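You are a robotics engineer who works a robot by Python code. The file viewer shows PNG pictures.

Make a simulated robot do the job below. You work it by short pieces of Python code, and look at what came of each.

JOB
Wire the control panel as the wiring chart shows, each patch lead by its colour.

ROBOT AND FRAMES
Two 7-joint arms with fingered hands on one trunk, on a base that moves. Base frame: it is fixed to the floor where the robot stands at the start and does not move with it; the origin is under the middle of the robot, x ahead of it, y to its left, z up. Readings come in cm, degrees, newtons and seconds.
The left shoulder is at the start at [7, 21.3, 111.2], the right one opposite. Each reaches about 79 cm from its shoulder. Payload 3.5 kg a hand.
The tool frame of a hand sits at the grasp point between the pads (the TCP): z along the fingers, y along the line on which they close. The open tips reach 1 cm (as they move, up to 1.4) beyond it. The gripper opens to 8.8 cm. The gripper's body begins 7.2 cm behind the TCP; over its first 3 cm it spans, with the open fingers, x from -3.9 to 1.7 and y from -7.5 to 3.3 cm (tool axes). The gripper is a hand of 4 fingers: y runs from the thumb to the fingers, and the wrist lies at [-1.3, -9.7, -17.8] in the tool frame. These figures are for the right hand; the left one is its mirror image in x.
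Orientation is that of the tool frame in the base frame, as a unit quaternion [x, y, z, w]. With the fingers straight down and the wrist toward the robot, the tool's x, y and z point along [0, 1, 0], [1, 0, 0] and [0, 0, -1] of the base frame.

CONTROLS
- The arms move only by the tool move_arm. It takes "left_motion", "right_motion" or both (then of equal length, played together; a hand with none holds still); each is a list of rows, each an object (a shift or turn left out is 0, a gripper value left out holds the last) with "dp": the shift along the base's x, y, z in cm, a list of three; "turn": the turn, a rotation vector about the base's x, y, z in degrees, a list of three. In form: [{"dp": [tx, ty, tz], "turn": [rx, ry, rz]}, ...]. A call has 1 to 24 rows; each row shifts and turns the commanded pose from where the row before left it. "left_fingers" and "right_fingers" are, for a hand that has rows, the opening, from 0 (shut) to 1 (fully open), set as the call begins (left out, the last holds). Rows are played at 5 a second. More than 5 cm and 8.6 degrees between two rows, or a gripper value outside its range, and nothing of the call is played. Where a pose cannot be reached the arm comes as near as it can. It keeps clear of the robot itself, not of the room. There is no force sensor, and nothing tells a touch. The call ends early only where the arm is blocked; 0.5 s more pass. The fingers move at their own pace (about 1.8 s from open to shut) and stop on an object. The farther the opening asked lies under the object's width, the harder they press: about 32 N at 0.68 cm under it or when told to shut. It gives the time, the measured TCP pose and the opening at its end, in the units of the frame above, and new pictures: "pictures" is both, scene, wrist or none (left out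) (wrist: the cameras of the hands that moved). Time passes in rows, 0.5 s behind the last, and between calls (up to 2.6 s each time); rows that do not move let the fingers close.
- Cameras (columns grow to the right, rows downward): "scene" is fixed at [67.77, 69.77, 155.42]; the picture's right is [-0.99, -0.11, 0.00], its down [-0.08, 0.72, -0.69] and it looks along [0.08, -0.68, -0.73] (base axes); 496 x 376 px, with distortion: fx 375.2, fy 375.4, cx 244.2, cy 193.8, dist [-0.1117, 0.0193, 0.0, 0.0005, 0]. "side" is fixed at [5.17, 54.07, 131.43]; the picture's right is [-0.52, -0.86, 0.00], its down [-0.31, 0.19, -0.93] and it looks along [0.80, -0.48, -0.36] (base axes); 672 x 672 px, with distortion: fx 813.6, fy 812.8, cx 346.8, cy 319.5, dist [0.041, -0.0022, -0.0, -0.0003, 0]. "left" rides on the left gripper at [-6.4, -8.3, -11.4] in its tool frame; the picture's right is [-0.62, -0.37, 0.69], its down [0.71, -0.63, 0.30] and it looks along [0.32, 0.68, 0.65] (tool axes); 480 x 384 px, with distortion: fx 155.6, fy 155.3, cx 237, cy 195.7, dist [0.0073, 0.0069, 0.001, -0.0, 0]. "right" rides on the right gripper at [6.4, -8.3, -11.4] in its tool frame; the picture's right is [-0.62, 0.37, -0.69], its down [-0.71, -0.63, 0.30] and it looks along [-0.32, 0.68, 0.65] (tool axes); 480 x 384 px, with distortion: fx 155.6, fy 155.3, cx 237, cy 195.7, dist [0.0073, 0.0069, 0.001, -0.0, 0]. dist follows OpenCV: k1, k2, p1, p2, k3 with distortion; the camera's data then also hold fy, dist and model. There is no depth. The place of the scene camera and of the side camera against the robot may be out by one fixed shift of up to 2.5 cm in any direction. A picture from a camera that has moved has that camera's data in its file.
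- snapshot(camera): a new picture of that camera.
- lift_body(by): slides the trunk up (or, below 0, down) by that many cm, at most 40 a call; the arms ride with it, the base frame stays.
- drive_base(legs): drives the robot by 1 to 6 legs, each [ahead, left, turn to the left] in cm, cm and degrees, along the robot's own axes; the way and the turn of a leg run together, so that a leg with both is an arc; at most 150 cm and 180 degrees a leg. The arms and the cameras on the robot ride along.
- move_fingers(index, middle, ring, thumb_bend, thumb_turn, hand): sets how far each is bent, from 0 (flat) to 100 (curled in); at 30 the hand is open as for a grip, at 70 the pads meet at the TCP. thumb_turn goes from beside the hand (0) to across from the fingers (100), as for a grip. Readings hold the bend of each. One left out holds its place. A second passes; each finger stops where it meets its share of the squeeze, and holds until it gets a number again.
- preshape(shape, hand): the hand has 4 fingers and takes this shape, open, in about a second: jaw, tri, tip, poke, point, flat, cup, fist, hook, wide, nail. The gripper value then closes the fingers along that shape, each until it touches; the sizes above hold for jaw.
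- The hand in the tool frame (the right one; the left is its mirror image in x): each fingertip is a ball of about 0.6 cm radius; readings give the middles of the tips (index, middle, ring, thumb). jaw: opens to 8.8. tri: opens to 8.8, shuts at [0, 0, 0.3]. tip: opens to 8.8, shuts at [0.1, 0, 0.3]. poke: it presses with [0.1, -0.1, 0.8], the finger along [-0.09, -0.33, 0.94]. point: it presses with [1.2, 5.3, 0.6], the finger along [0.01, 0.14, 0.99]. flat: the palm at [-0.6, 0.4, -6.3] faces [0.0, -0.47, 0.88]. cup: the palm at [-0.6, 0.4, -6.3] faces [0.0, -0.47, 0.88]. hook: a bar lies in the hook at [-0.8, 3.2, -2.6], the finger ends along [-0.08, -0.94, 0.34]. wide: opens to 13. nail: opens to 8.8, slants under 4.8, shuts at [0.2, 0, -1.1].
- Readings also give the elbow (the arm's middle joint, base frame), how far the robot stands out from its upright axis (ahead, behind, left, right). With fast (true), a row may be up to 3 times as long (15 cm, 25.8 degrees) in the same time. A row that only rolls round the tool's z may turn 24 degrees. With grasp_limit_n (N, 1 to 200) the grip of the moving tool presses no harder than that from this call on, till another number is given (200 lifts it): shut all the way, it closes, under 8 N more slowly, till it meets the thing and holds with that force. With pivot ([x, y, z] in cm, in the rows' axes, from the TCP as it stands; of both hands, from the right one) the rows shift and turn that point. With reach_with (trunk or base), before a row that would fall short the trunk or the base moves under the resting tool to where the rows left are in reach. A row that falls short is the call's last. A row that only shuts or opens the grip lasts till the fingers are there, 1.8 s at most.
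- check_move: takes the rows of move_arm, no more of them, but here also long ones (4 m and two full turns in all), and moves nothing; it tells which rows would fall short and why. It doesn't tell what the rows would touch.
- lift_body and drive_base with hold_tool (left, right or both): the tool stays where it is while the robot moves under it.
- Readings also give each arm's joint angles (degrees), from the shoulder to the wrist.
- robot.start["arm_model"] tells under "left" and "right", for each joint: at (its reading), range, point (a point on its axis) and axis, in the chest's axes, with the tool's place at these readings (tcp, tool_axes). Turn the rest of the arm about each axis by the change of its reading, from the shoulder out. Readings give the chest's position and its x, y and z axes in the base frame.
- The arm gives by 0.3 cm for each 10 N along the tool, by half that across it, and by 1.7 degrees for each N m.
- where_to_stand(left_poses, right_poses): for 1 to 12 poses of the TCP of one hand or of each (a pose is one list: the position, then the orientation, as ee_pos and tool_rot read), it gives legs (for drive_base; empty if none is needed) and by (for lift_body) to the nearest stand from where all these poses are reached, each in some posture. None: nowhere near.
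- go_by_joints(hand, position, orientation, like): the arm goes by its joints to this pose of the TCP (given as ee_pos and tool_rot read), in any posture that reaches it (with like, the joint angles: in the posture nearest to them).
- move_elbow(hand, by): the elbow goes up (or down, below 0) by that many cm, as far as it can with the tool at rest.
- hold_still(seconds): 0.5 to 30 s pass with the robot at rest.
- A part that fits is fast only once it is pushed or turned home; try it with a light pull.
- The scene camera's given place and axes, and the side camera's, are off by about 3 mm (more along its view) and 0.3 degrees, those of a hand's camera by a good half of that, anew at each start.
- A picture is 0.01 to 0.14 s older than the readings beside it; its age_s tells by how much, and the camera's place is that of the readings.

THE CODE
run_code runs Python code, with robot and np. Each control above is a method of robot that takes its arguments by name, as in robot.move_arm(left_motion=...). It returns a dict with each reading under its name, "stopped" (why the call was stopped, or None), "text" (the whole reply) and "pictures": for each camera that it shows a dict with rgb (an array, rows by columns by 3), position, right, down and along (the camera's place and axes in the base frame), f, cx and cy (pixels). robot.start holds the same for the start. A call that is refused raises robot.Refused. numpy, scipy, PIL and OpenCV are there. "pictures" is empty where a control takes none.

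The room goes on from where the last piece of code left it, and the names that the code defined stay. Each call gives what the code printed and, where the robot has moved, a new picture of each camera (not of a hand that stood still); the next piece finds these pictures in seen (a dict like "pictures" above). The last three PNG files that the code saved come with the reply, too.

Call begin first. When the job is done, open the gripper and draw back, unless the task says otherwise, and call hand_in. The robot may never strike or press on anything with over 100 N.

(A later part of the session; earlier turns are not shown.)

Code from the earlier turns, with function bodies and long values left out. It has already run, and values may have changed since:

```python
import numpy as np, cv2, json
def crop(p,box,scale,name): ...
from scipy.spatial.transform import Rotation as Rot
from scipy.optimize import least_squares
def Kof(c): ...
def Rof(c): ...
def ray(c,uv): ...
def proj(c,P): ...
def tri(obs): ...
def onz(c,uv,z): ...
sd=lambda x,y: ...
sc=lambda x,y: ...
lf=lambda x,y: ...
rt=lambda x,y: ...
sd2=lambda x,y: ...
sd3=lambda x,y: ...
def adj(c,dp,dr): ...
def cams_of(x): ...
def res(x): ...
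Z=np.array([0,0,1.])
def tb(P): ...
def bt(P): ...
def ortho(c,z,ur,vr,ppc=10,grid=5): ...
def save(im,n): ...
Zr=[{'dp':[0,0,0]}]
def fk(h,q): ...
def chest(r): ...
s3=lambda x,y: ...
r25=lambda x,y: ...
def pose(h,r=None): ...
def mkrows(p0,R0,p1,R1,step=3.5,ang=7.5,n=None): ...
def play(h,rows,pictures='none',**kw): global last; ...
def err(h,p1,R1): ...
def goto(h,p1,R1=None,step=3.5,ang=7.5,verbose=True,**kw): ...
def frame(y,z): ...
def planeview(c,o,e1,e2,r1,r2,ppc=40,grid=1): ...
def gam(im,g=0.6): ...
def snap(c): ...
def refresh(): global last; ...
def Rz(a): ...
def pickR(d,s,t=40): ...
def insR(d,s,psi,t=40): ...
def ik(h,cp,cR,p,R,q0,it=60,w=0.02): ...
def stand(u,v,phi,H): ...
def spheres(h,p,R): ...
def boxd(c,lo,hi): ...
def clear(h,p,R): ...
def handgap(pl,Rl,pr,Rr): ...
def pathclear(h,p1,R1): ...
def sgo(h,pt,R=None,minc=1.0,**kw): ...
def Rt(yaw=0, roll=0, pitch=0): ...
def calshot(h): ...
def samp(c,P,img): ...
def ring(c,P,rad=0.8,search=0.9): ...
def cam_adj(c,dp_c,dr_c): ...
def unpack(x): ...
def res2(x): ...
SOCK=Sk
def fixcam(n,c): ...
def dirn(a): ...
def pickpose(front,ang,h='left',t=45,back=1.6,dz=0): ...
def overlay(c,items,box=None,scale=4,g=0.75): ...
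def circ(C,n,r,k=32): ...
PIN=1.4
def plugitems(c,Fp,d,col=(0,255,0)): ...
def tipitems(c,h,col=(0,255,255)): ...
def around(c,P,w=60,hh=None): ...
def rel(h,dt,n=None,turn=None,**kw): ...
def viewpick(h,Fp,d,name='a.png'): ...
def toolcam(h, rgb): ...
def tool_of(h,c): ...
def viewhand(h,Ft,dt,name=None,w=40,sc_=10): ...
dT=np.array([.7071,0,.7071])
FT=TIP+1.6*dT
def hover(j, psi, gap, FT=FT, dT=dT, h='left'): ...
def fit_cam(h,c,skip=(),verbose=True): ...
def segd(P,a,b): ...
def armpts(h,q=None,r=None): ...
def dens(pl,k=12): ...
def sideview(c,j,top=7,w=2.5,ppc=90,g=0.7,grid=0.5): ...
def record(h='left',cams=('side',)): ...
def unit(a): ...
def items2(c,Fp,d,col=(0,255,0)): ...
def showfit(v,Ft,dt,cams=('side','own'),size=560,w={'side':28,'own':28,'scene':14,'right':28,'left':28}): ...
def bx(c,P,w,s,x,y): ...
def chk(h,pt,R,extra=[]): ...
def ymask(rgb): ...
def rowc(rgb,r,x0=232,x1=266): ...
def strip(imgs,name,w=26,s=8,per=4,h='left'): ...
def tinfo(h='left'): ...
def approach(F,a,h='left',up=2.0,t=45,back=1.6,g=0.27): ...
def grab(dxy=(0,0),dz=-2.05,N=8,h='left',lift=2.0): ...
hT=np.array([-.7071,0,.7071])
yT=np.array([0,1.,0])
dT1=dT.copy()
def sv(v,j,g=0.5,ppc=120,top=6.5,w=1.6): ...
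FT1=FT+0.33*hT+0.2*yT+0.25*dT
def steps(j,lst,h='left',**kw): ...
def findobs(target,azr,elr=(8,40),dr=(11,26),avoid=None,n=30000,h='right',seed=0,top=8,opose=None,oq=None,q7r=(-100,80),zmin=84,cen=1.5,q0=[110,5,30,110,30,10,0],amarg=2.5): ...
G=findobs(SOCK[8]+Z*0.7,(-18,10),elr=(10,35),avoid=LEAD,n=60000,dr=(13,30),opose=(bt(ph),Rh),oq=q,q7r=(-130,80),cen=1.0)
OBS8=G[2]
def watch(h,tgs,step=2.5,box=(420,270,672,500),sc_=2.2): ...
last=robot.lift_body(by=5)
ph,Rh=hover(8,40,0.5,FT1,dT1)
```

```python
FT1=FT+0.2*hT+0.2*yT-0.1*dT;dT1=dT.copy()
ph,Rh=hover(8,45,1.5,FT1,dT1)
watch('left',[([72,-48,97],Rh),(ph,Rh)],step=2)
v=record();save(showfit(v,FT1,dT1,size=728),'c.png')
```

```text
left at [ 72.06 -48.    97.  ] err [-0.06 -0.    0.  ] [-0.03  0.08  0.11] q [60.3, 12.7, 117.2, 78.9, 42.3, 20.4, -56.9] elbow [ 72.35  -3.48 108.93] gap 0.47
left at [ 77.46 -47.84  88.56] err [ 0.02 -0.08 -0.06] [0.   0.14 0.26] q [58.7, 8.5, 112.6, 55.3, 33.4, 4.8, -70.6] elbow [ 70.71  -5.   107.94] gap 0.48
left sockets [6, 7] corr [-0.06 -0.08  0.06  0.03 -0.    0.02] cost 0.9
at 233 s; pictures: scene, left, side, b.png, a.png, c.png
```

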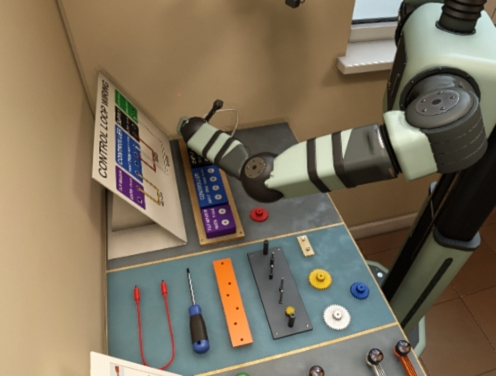

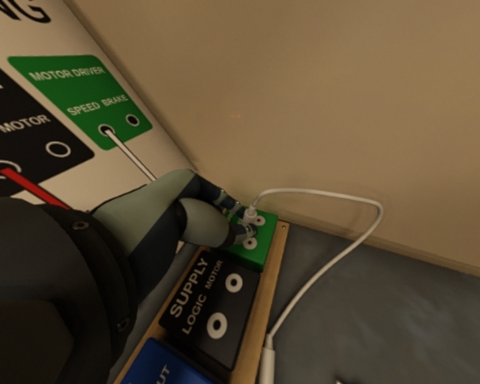

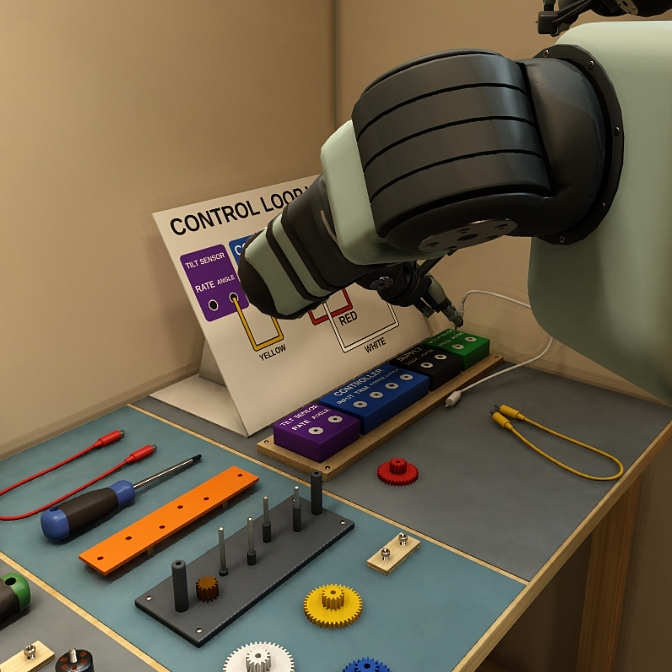

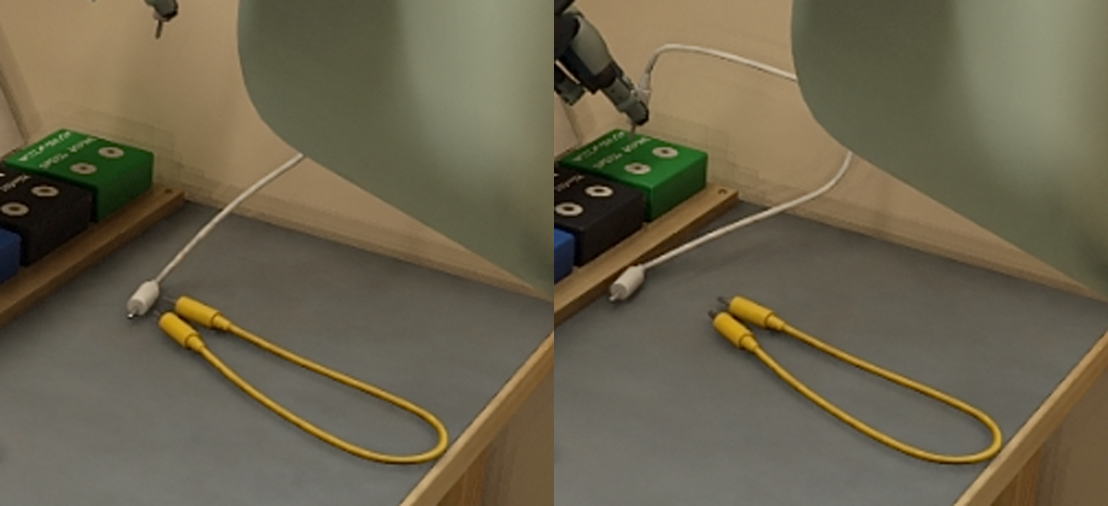

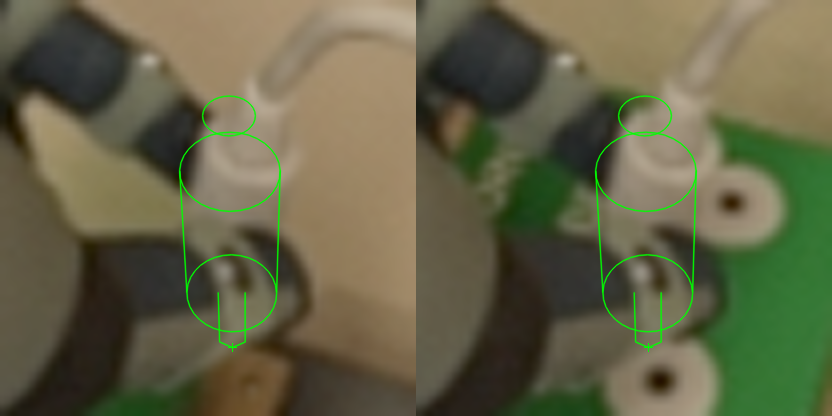

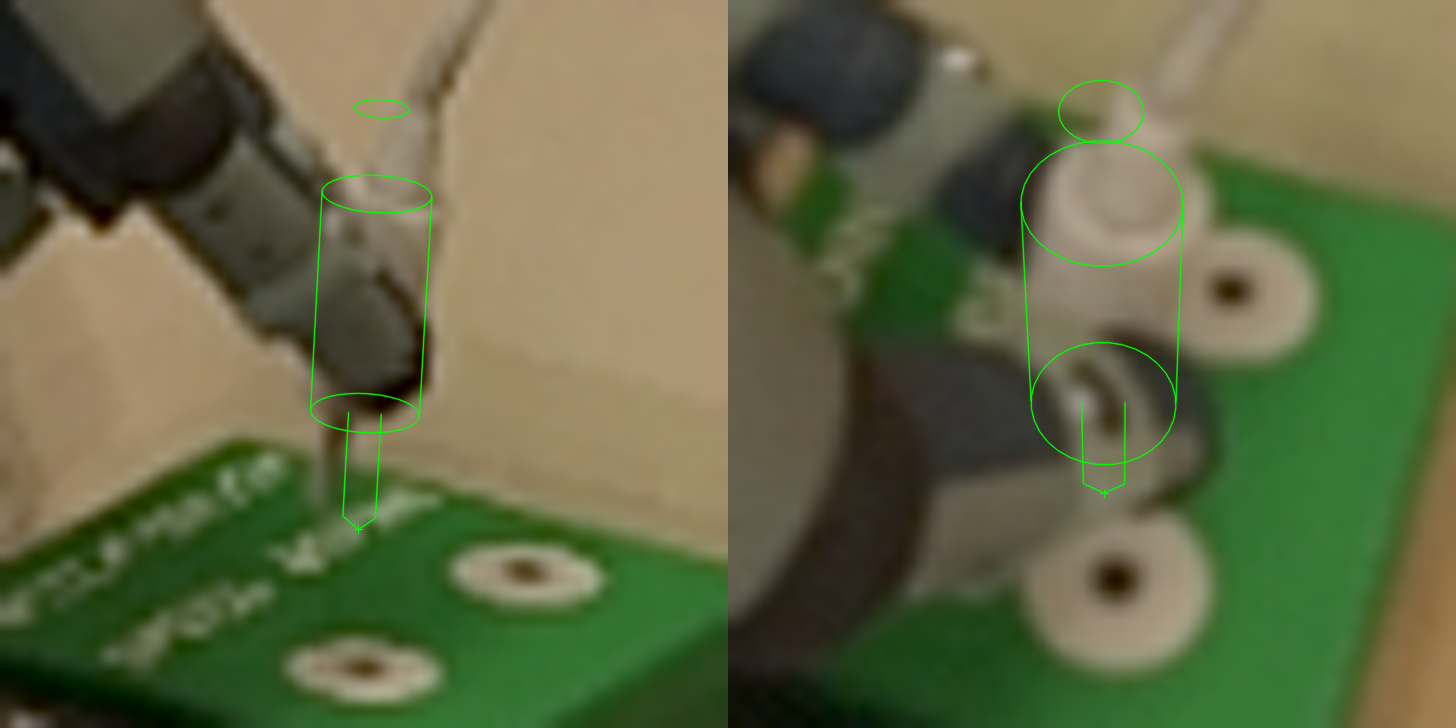

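```python
po,Ro=tb(OBS8[5])+[-1.5,0,0.5],OBS8[6]
print(pathclear('right',bt(po),Ro))
def both(j,top=7,w=2,ppc=100,g=0.6,obs='right'):
    global CO,CS
    CO=fit_cam(obs,snap(obs),skip=(j,));CS=fixcam('side',snap('side'))
    ims=[]
    for c in(CS,CO):
        im,e1=sideview(c,j,top=top,w=w,ppc=ppc,g=g);ims.append(im)
    return np.hstack(ims)
if chk('right',po,Ro):
    sgo('right',po,Ro,step=4.5,ang=8.3,minc=2);refresh();save(both(8),'a.png')
```

```text
{'table': 13.2, 'panel': 18.8, 'wall': 5.1, 'back': 36.8, 'chart': 25.3, 'posts': 35.8, 'other': np.float64(5.6)}
right hand would fall short: row 3, 4, 5, 6, 7, 8, 9, 10, 11, 12 (row 3: the arm would meet the robot's body; short by 0.7 cm and 2.0 degrees; another posture of the arm reaches the last pose; with reach_with the robot looks for a place from which the rows are in reach)
at 233 s; pictures: scene, side
```

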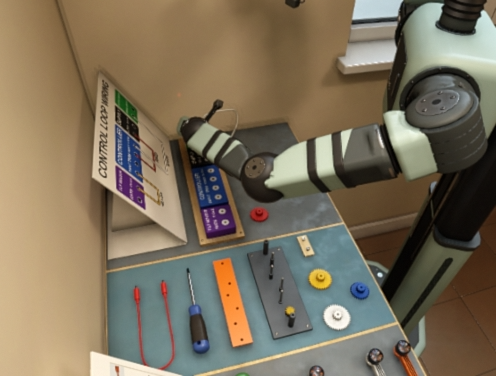

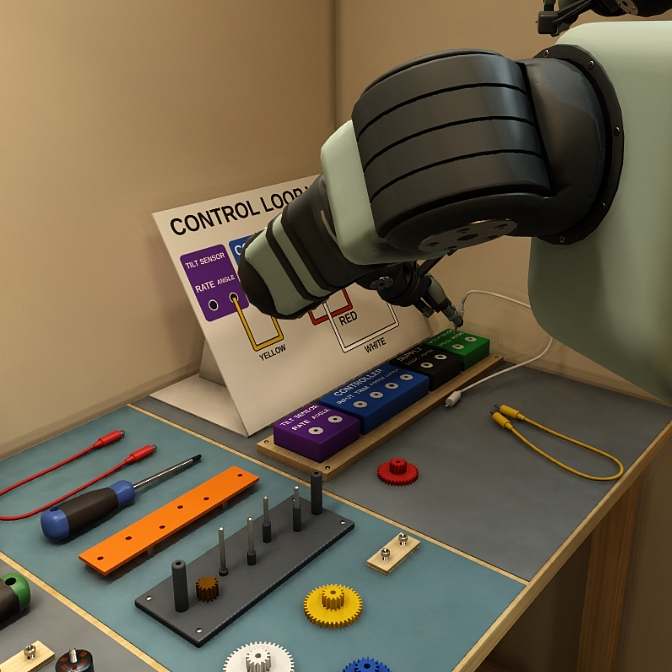

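```python
print(last['right_joint angles'],tb(last['right_elbow']))
def rowsvia(h,wps,step=4.5,ang=8.3):
    rows=[];p,R=pose(h)
    for pt,R1 in wps:
        rows+=mkrows(p,R,bt(pt),R1,step,ang);p,R=bt(pt),R1
    return rows
def chkvia(h,wps):
    rows=rowsvia(h,wps,12,20);return robot.check_move(**{h+'_motion':rows})['text'].split('\n')[0][:150]
pr,Rr=pose('right')
for i in(2,4,7):
    g=G[i];pe=tb(g[5])+[-1.5,0,0.5]
    print(i,chkvia('right',[(pe,g[6])]))
    for via in[([68,-46,108],Rr),([66,-46,108],Rt(-35,-10,-25)),([68,-48,106],Rt(-15,-40,-20)),([72,-50,112],Rt(-15,-40,-30))]:
        print('    ',via[0],chkvia('right',[via,(pe,g[6])]))
```

```text
[169.3, 4.3, 48.6, 137.9, 77.4, 27.0, 39.4] [ 32.98 -35.11 150.96]
2 right hand would fall short: row 2, 3, 4, 5 (row 2: the arm would meet the robot's body; short by 4.3 cm and 15.0 degrees; another posture of the arm 
     [68, -46, 108] right hand would fall short: row 1, 2, 3, 4, 5, 6, 7 (row 1: the arm would meet the robot's body; short by 2.2 cm and 0.0 degrees; another posture of 
     [66, -46, 108] right hand would fall short: row 4, 5, 6, 7 (row 4: the arm would meet the robot's body; short by 1.0 cm and 12.0 degrees; another posture of the arm 
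     [68, -48, 106] right hand would fall short: row 4, 5, 6 (row 4: the arm would meet the robot's body; short by 1.2 cm and 19.0 degrees; another posture of the arm rea
     [72, -50, 112] right hand would fall short: row 4, 5, 6 (row 4: the arm would meet the robot's body; short by 2.3 cm and 15.0 degrees; another posture of the arm rea
4 right hand would fall short: row 2, 3, 4, 5 (row 2: the arm would meet the robot's body; short by 3.7 cm and 10.0 degrees; another posture of the arm 
     [68, -46, 108] right hand would fall short: row 1, 2, 3, 4, 5, 6, 7 (row 1: the arm would meet the robot's body; short by 2.2 cm and 0.0 degrees; another posture of 
     [66, -46, 108] right hand would fall short: row 5, 6, 7 (row 5: the arm would meet the robot's body; short by 2.0 cm and 19.0 degrees; another posture of the arm rea
     [68, -48, 106] right hand would fall short: row 4, 5, 6 (row 4: the arm would meet the robot's body; short by 1.1 cm and 11.0 degrees; another posture of the arm rea
     [72, -50, 112] right hand would fall short: row 4, 5, 6 (row 4: the arm would meet the robot's body; short by 1.1 cm and 7.0 degrees; another posture of the arm reac
7 right hand would fall short: row 2, 3, 4 (row 2: the arm would meet the robot's body; short by 4.2 cm and 10.0 degrees; another posture of the arm rea
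     [68, -46, 108] right hand would fall short: row 1, 2, 3, 4, 5, 6 (row 1: the arm would meet the robot's body; short by 2.2 cm and 0.0 degrees; another posture of the
     [66, -46, 108] right hand would fall short: row 4, 5, 6 (row 4: the arm would meet the robot's body; short by 0.3 cm and 2.0 degrees; another posture of the arm reac
     [68, -48, 106] right hand would fall short: row 4, 5 (row 4: the arm would meet the robot's body; short by 1.3 cm and 11.0 degrees; another posture of the arm reache
     [72, -50, 112] right hand would fall short: row 4, 5 (row 4: the arm would meet the robot's body; short by 1.8 cm and 8.0 degrees; another posture of the arm reaches
at 233 s; pictures: scene, side
```

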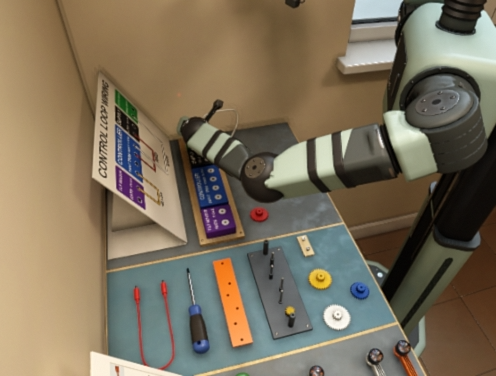

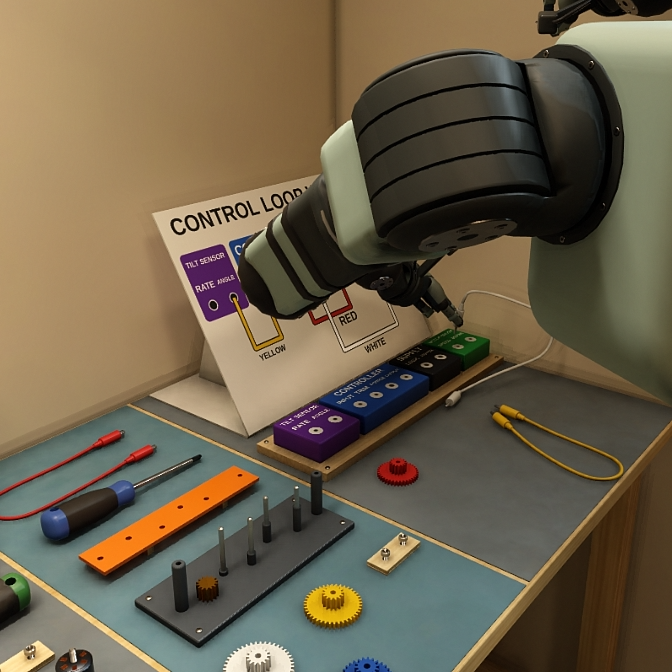

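```python
import io,contextlib
LEAD=dens([(77.5,-48.3,91),(75,-49.5,93),(70,-51,92.5),(64,-52,89),(63,-51,86),(66,-46,82.5),(71,-40,80.6)],4)
with contextlib.redirect_stdout(io.StringIO()):
    G2=findobs(SOCK[8]+Z*0.7,(-28,10),elr=(10,38),avoid=LEAD,n=50000,dr=(13,32),q7r=(-130,110),cen=1.0,top=150,amarg=2)
print(len(G2));via=([66,-46,108],Rt(-35,-10,-25));OK=[]
for i,g in enumerate(G2):
    if g[7][5]>85: continue
    tx=chkvia('right',[via,(tb(g[5]),g[6])])
    print(i,'score %.1f az %.0f el %.0f D %.1f'%g[:4],tb(g[5]),g[7].round(),tx[:70])
    if tx.startswith('every'): OK.append(i)
    if len(OK)>=6: break
```

```text
50
9 score 11.1 az -24 el 31 D 15.4 [ 77.79 -51.74  95.57] [110.  -8.   1. 103.  -9.  75. -59.] every row is in reach
10 score 11.4 az -9 el 36 D 17.3 [ 76.7  -53.36  98.98] [114.  -3.  12. 107.  16.  74. -75.] every row is in reach
14 score 12.8 az -25 el 35 D 19.2 [ 74.66 -52.04  98.23] [116.  -6.  10. 112.  24.  79. -25.] every row is in reach
15 score 13.2 az -4 el 35 D 17.9 [ 77.   -53.07  97.66] [ 115.   -0.    2.  106.  -23.   65. -105.] right hand would fall short: row 7 (row 7: the arm would meet the robo
19 score 14.1 az 4 el 25 D 17.8 [ 75.62 -53.14  97.14] [104.  -7.  14. 101.  41.  82. -83.] right hand would fall short: row 5, 6, 7, 8 (row 5: the arm would meet
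24 score 15.0 az -8 el 38 D 19.0 [ 77.02 -51.76  96.47] [ 116.    8.    5.  106.  -30.   50. -105.] every row is in reach
25 score 15.2 az -24 el 32 D 20.8 [ 71.9  -52.59  96.87] [114.   0.  15. 115.  37.  81. -12.] every row is in reach
26 score 15.5 az -6 el 30 D 19.2 [ 74.96 -52.82  95.96] [ 112.    2.   -5.  107.  -47.   63. -110.] right hand would fall short: row 6 (row 6: the arm would meet the robo
27 score 15.5 az -0 el 33 D 19.9 [ 74.91 -53.17  99.01] [ 101.    7.   35.  102.   55.   81. -102.] every row is in reach
at 233 s; pictures: scene, side
```

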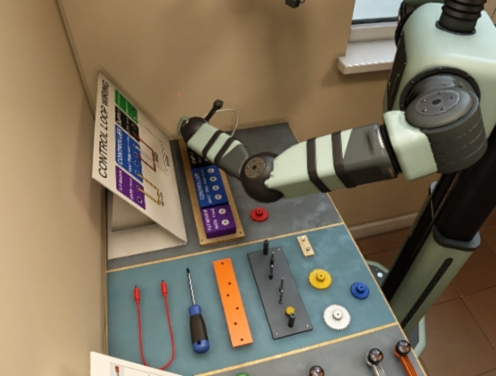

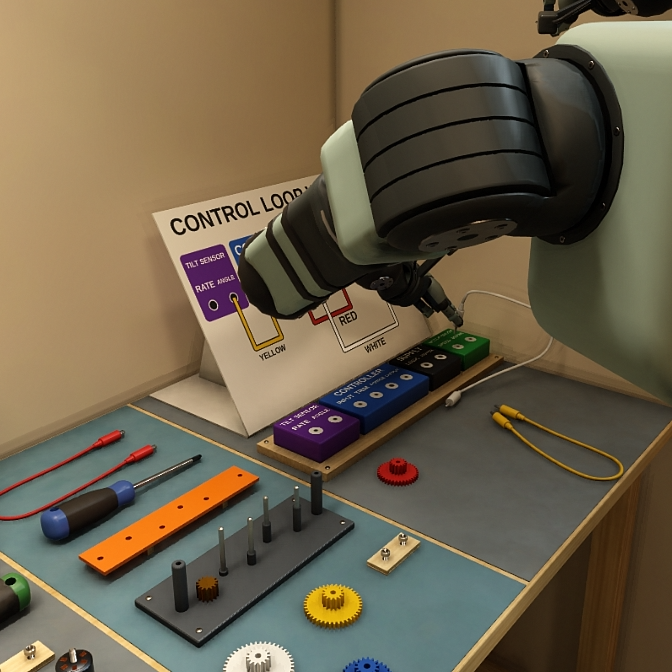

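```python
def armclear(h):
    a=armpts(h);return round(float(a[3:,1].min()+57.5-5.5),1)
def safevia(h,wps,chunk=5,minc=1.5,step=4.5,ang=8.3):
    for pt,R in wps:
        c=pathclear(h,bt(pt),R)
        if min(c.values())<minc: raise Exception('clearance %s'%c)
        rows=mkrows(*pose(h),bt(pt),R,step,ang)
        for i in range(0,len(rows),chunk):
            play(h,rows[i:i+chunk]);ac=armclear(h)
            if ac<1.5 or last['stopped']: raise Exception('arm near wall %s %s'%(ac,armpts(h)))
        print(h,'at',tb(pose(h)[0]),'err',*err(h,bt(pt),R),last[h+'_joint angles'],'elbow',tb(last[h+'_elbow']))
g=G2[27]
safevia('right',[via,(tb(g[5])+[-.5,0.3,0.3],g[6])])
refresh();save(both(8),'a.png');viewhand('left',FT1,dT1,'b.png',w=30,sc_=10);
```

```text
right at [ 65.97 -46.11 107.95] err [0.03 0.11 0.05] [ 0.35 -0.15 -0.02] [144.8, -4.8, 38.7, 136.2, 66.7, 30.6, 44.5] elbow [ 45.01 -36.79 144.7 ]
Traceback (most recent call last):
  File "code57", line 14, in <module>
    safevia('right',[via,(tb(g[5])+[-.5,0.3,0.3],g[6])])
    ~~~~~~~^^^^^^^^^^^^^^^^^^^^^^^^^^^^^^^^^^^^^^^^^^^^^
  File "code57", line 7, in safevia
    if min(c.values())<minc: raise Exception('clearance %s'%c)
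                             ^^^^^^^^^^^^^^^^^^^^^^^^^^^^^^^^^
Exception: clearance {'table': 13.0, 'panel': 11.4, 'wall': 3.1, 'back': 31.1, 'chart': 18.0, 'posts': 30.1, 'other': np.float64(1.4)}
at 234 s; pictures: scene, right, side
```

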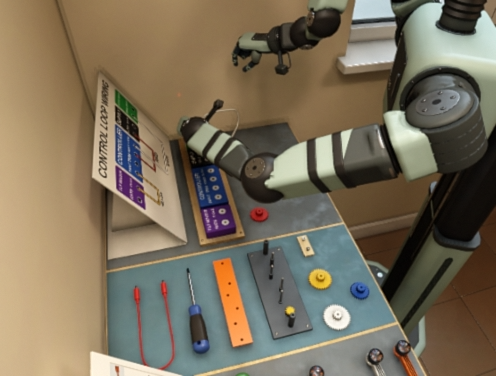

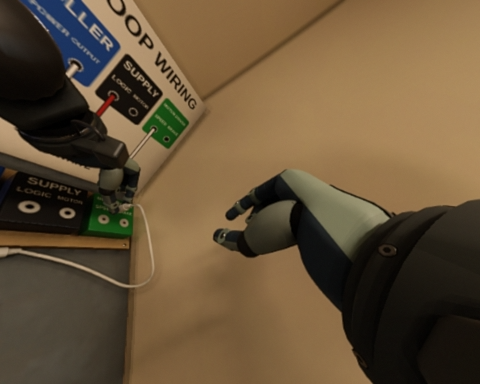

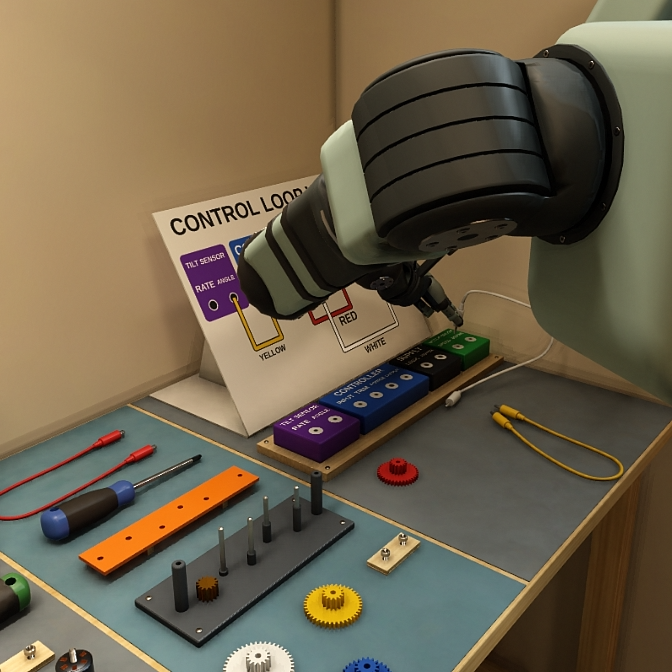

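```python
def slerp(R0,R1,s): return Rot.from_rotvec(Rot.from_matrix(R1@R0.T).as_rotvec()*s).as_matrix()@R0
wps=[([68,-52,104],slerp(pose('right')[1],g[6],0.55)),(tb(g[5])+[-.5,0.3,0.3],g[6])]
tx=chkvia('right',wps);print(tx)
if tx.startswith('every'):
    safevia('right',wps)
    refresh();save(both(8),'a.png');viewhand('left',FT1,dT1,'b.png',w=30,sc_=10)
```

```text
right hand would fall short: row 5, 6, 7 (row 5: the arm would meet the robot's body; short by 1.7 cm and 12.0 degrees; another posture of the arm rea
at 235 s; pictures: scene, side
```

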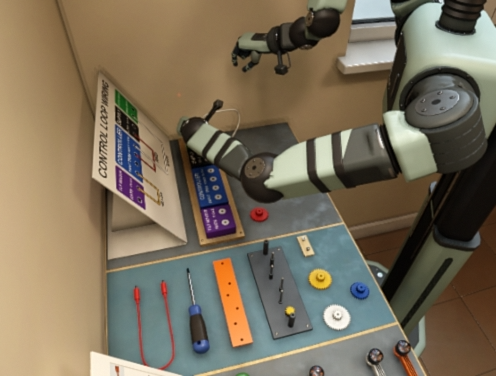

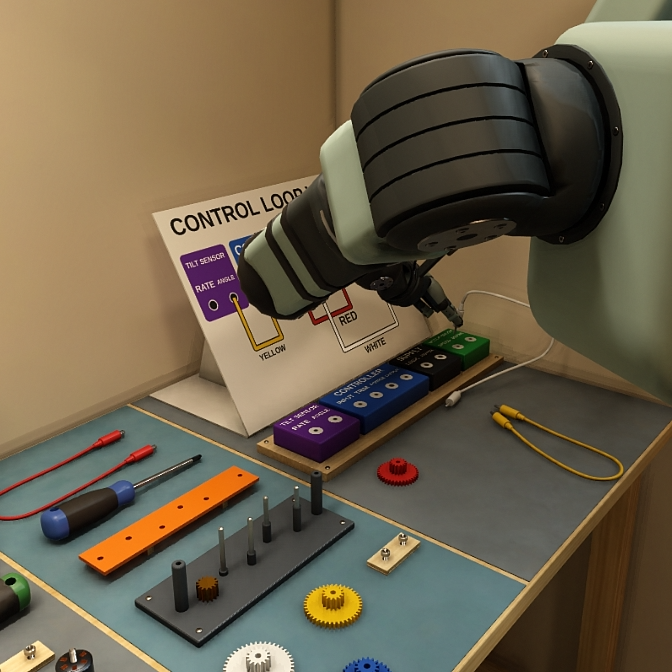

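```python
def pathclear2(h,wps,avoid=None):
    p0,R0=pose(h);out={};o='left' if h=='right' else 'right'
    for pt,R1 in wps:
        p1=bt(pt)
        for s in np.linspace(0,1,15):
            p=p0+(p1-p0)*s;R=slerp(R0,R1,s)
            for k,v in clear(h,p,R).items(): out[k]=min(out.get(k,99),v[0])
            out['other']=min(out.get('other',99),float(handgap(p,R,*pose(o)) if h=='left' else handgap(*pose(o),p,R)))
            if avoid is not None:
                c,r=spheres(h,p,R);out['lead']=min(out.get('lead',99),round(float((np.linalg.norm(c[:,None]-avoid[None],axis=2)-r[:,None]).min()),1))
        p0,R0=p1,R1
    return out
found=[]
for i in(27,10,24,14,25,9):
    g=G2[i]
    for s,vp in[(None,None),(0.5,[70,-52.5,104]),(0.3,[69,-52.5,105]),(0.7,[72,-52.5,103])]:
        wps=([] if s is None else [(vp,slerp(pose('right')[1],g[6],s))])+[(tb(g[5]),g[6])]
        c=pathclear2('right',wps,LEAD)
        if min(c.values())<1.8: print(i,s,'tight',{k:v for k,v in c.items() if v<1.8});continue
        tx=robot.check_move(right_motion=rowsvia('right',wps,6,9)[:24])['text'][:90];print(i,s,min(c.values()),tx[:60],len(rowsvia('right',wps,6,9)))
        if tx.startswith('every'): found.append(wps);break
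```

```text
27 None tight {'other': 1.4}
27 0.5 2.5 every row is in reach
right fingertips at the last pose, as  14
10 None 2.4 every row is in reach
right fingertips at the last pose, as  9
24 None 3.0 every row is in reach
right fingertips at the last pose, as  9
14 None 4.0 every row is in reach
right fingertips at the last pose, as  6
25 None 3.3 every row is in reach
right fingertips at the last pose, as  5
9 None 2.3 every row is in reach
right fingertips at the last pose, as  7
at 235 s; pictures: scene, side
```

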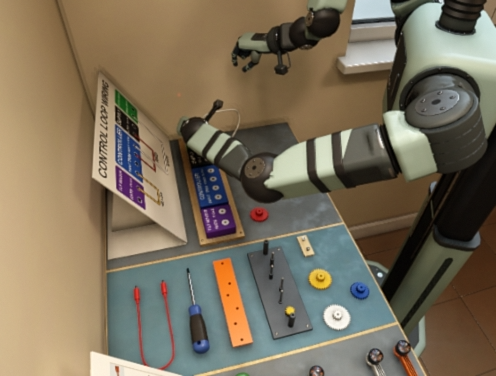

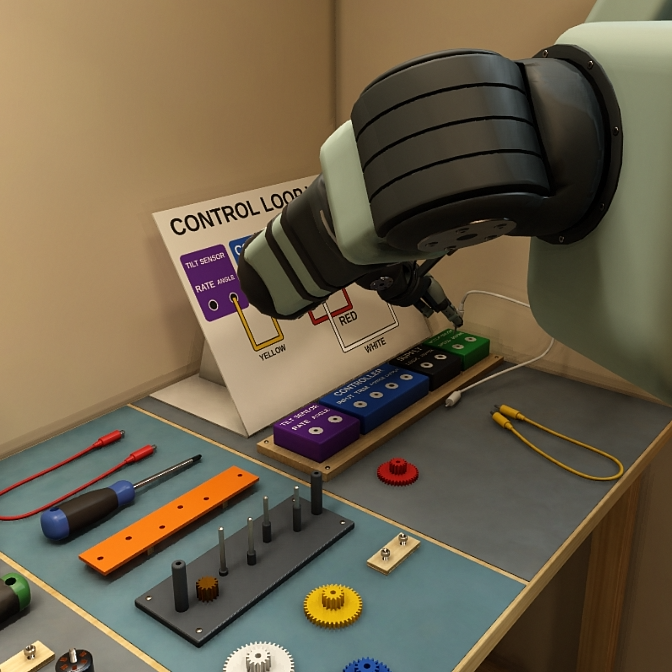

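```python
safevia('right',found[1])
refresh();save(both(8),'a.png');viewhand('left',FT1,dT1,'b.png',w=30,sc_=10);
```

```text
right at [ 76.92 -53.16  99.02] err [-0.23 -0.2  -0.04] [-0.12  0.09  0.08] [113.4, -15.5, 8.1, 105.3, 40.9, 70.6, -41.2] elbow [ 54.55 -37.56 130.99]
right sockets [9] corr [ 0.07 -0.03  0.04  0.    0.02  0.02] cost 0.4
at 238 s; pictures: scene, right, side, a.png, b.png
```

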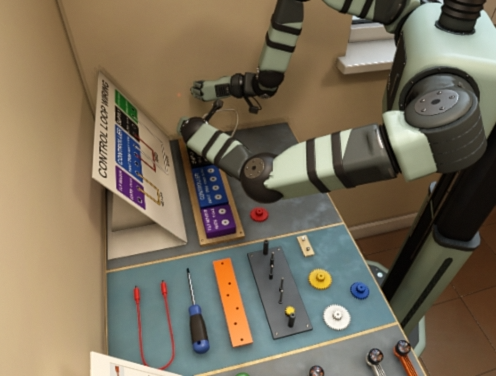

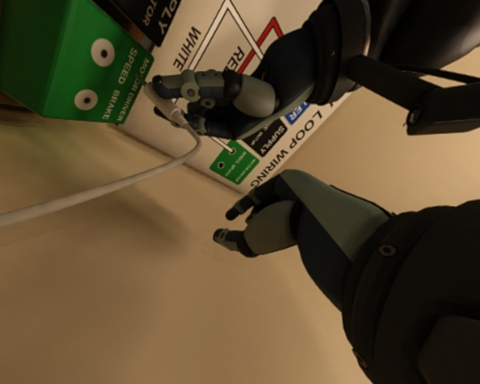

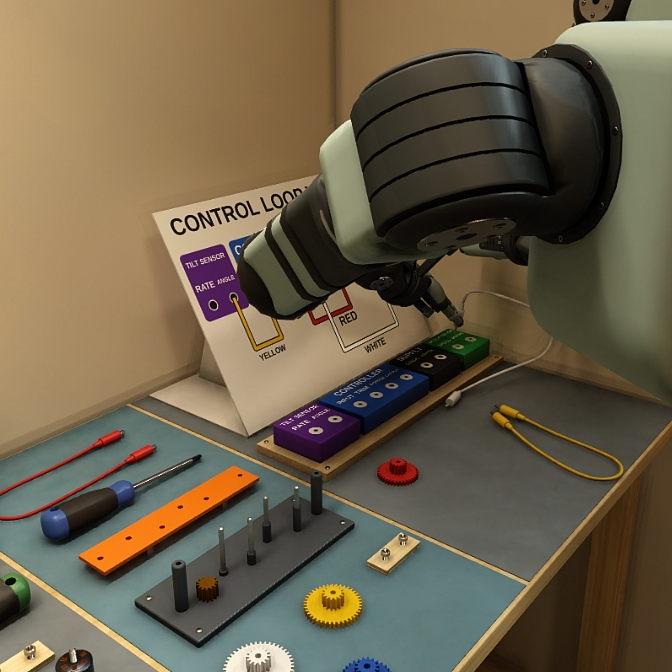

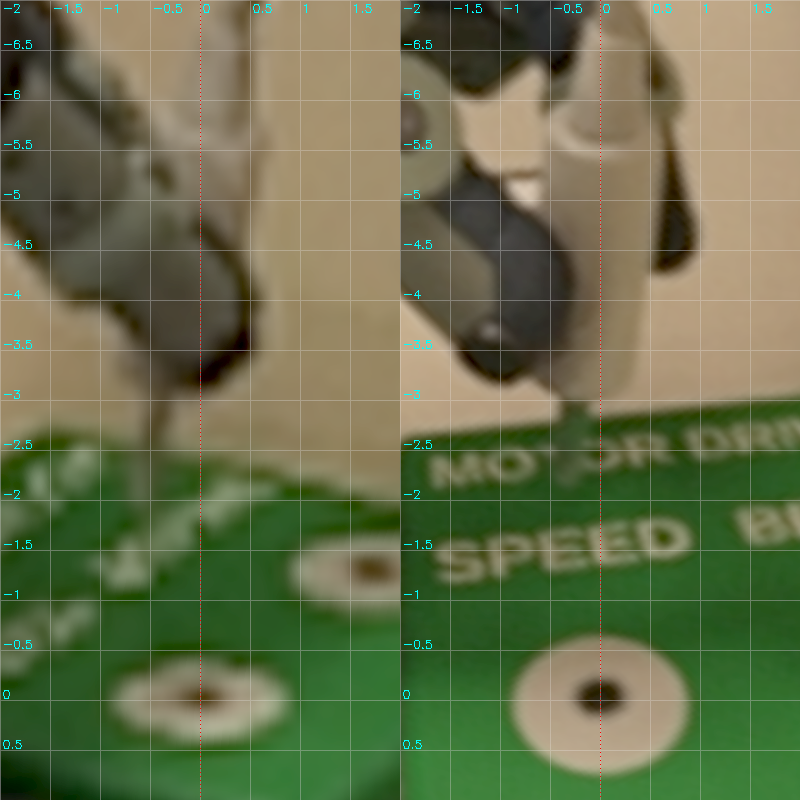

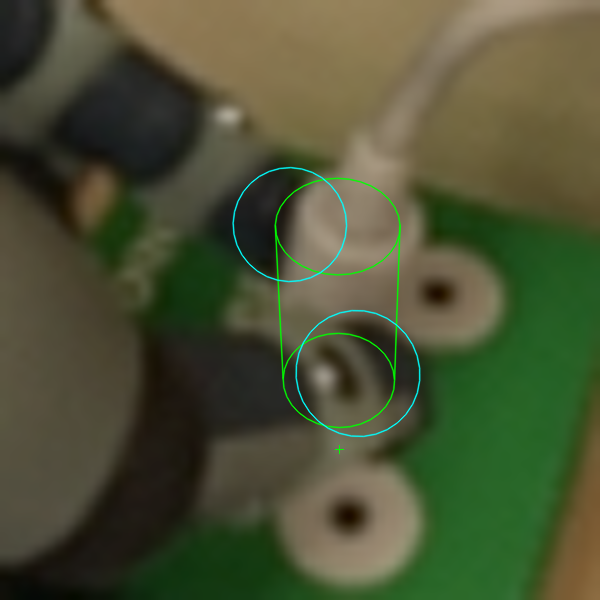

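```python
def pv2px(c,j,a,hgt):
    los=SOCK[j]-c['position'];los[2]=0;e1=np.cross(unit(los),Z);return proj(c,SOCK[j]+a*e1+hgt*Z)[0]
def dirof(x): return unit(bt([x[0],x[1],-1]))
def fitplug(j,feat,h='left'):
    # feat: list of (camera, s, lateral, height, weight of height); s = distance from the pin tip up the axis
    def rr(x):
        r=[]
        for c,s,a,hg,wh in feat:
            P=SOCK[j]+bt(x[:3])-dirof(x[3:])*s;los=SOCK[j]-c['position'];los[2]=0;n=unit(los);e1=np.cross(n,Z)
            d=P-c['position'];Q=c['position']+d*((SOCK[j]-c['position'])@n)/(d@n)-SOCK[j]
            r+=[Q@e1-a,(Q[2]-hg)*wh]
        return np.array(r)
    g=least_squares(rr,[0,0,1,0,0]);tip=g.x[:3];d=dirof(g.x[3:])
    print('tip',tip,'tilt deg',np.degrees(g.x[3:]),'res',g.fun);return tip,d
def showplug(j,tip,d,cams,name=None):
    Fw=SOCK[j]+bt(tip)-d*PIN;ims=[]
    for c in cams:
        r=np.linalg.norm(c['position']-Fw);pp=np.linalg.norm(proj(c,Fw)[0]-proj(c,Fw+Z)[0]);w=int(max(24,pp*4));im=overlay(c,items2(c,Fw,d),around(c,Fw-d*.3,w),10,g=.6);ims.append(cv2.resize(im,(640,640),interpolation=cv2.INTER_AREA))
    im=np.hstack(ims)
    if name: save(im,name)
    return im
tip,d=fitplug(8,[(CS,0,-.56,1.85,1),(CS,1.4,-.38,3.2,.3),(CS,4,.1,5.7,.3),(CS,5,.28,6.75,.3),(CO,0,-.33,2.13,1),(CO,1.4,-.25,3.35,.3),(CO,4,.07,5.85,.5),(CO,5,.2,6.75,.3)])
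showplug(8,tip,d,(CS,CO),'b.png')
def upright(j,tip,d,gap,h='left',frac=1.0):
    ax=np.cross(d,-Z);ang=np.degrees(np.arcsin(np.linalg.norm(ax)))*frac
    piv=SOCK[j]+bt(tip)-pose(h)[0]
    n=max(2,int(np.ceil(ang/5)));dp=bt(np.array([0,0,gap])-tip)
    play(h,[{'dp':(dp/n).tolist(),'turn':(unit(ax)*ang/n).tolist()}]*n+Zr,pivot=piv.tolist())
upright(8,tip,d,0.6)
save(both(8,top=6),'a.png')
```

```text
tip [0.5  0.29 1.85] tilt deg [8.46 5.08] res [-0.02  0.    0.04  0.01 -0.    0.03 -0.01  0.01 -0.03  0.    0.04  0.01  0.   -0.04 -0.01 -0.01]
right sockets [9] corr [ 0.07 -0.03  0.04  0.    0.02  0.02] cost 0.4
at 239 s; pictures: scene, left, side, b.png, a.png
```

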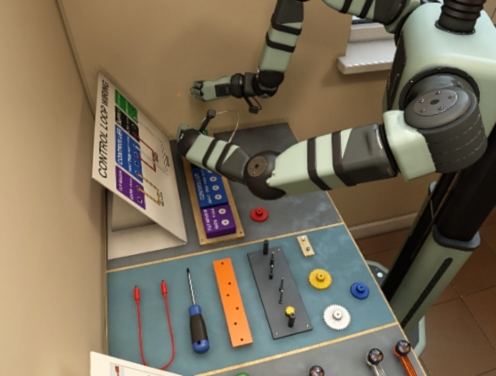

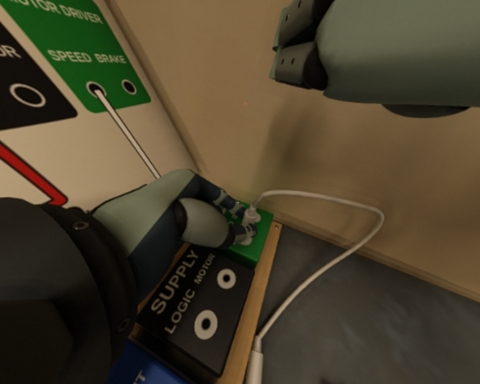

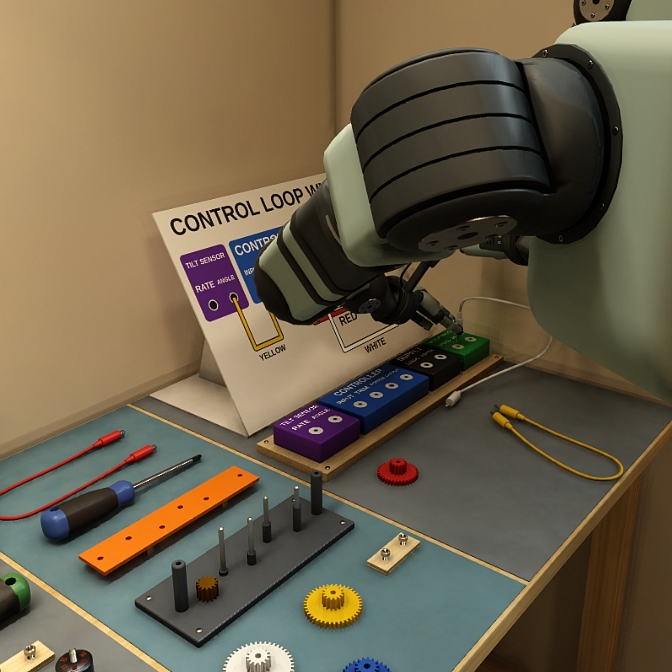

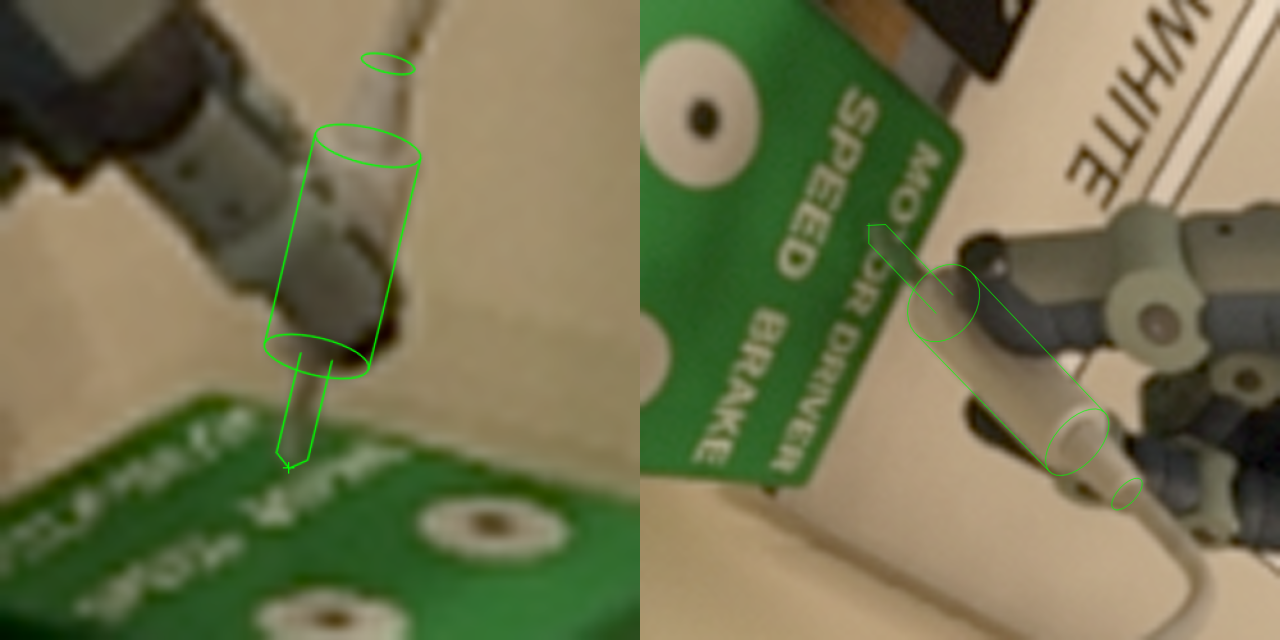

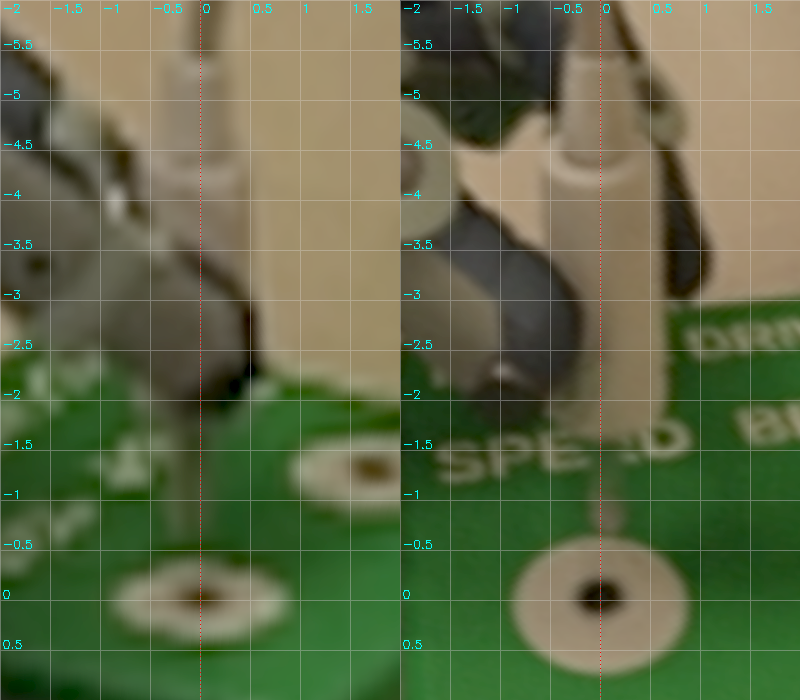

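```python
tip,d=fitplug(8,[(CS,0,-.12,.55,.5),(CS,1.4,-.08,1.95,.2),(CS,4,-.05,4.42,.5),(CS,5,-.02,5.4,.5),(CO,0,.07,.65,.5),(CO,1.4,.07,2.05,.3),(CO,4,.01,4.55,.5),(CO,5,0.0,5.45,.3)])
def nudge(dt,h='left',n=2): play(h,[{'dp':(bt(dt)/n).tolist()}]*n+Zr)
nudge([-tip[0],-tip[1],0.2-tip[2]])
save(both(8,top=5.5,w=1.5,ppc=140),'a.png')
```

```text
tip [ 0.21 -0.12  0.46] tilt deg [ 2.15 -1.45] res [-0.   -0.   -0.01 -0.01  0.01  0.03 -0.    0.03  0.01 -0.01 -0.01 -0.02  0.   -0.03 -0.01  0.  ]
right sockets [9] corr [ 0.07 -0.04  0.04  0.    0.02  0.02] cost 0.4
at 241 s; pictures: scene, side, a.png
```

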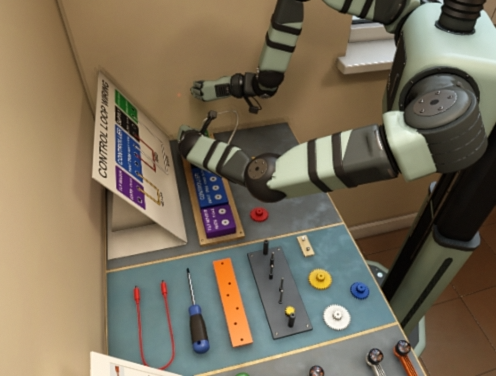

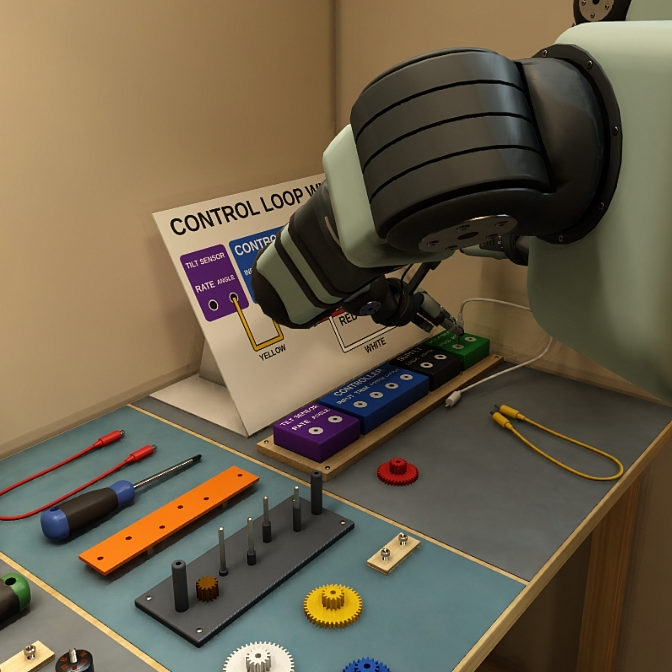

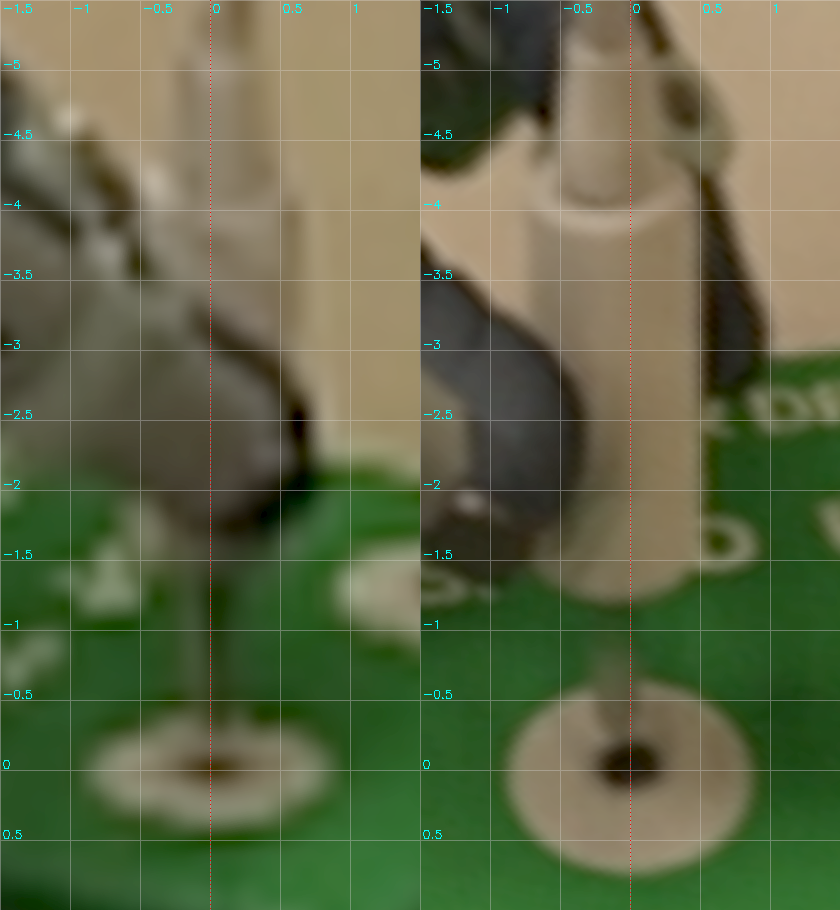

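```python
nudge([0.04,-0.065,0],n=1);i0=both(8,top=5.5,w=1.2,ppc=130)
nudge([0,0,-0.45]);i1=both(8,top=5.5,w=1.2,ppc=130)
save(np.hstack([i0,i1]),'a.png')
```

```text
right sockets [9] corr [ 0.07 -0.04  0.04  0.    0.02  0.02] cost 0.4
right sockets [9] corr [ 0.07 -0.04  0.04  0.    0.02  0.02] cost 0.4
at 243 s; pictures: scene, left, side, a.png
```

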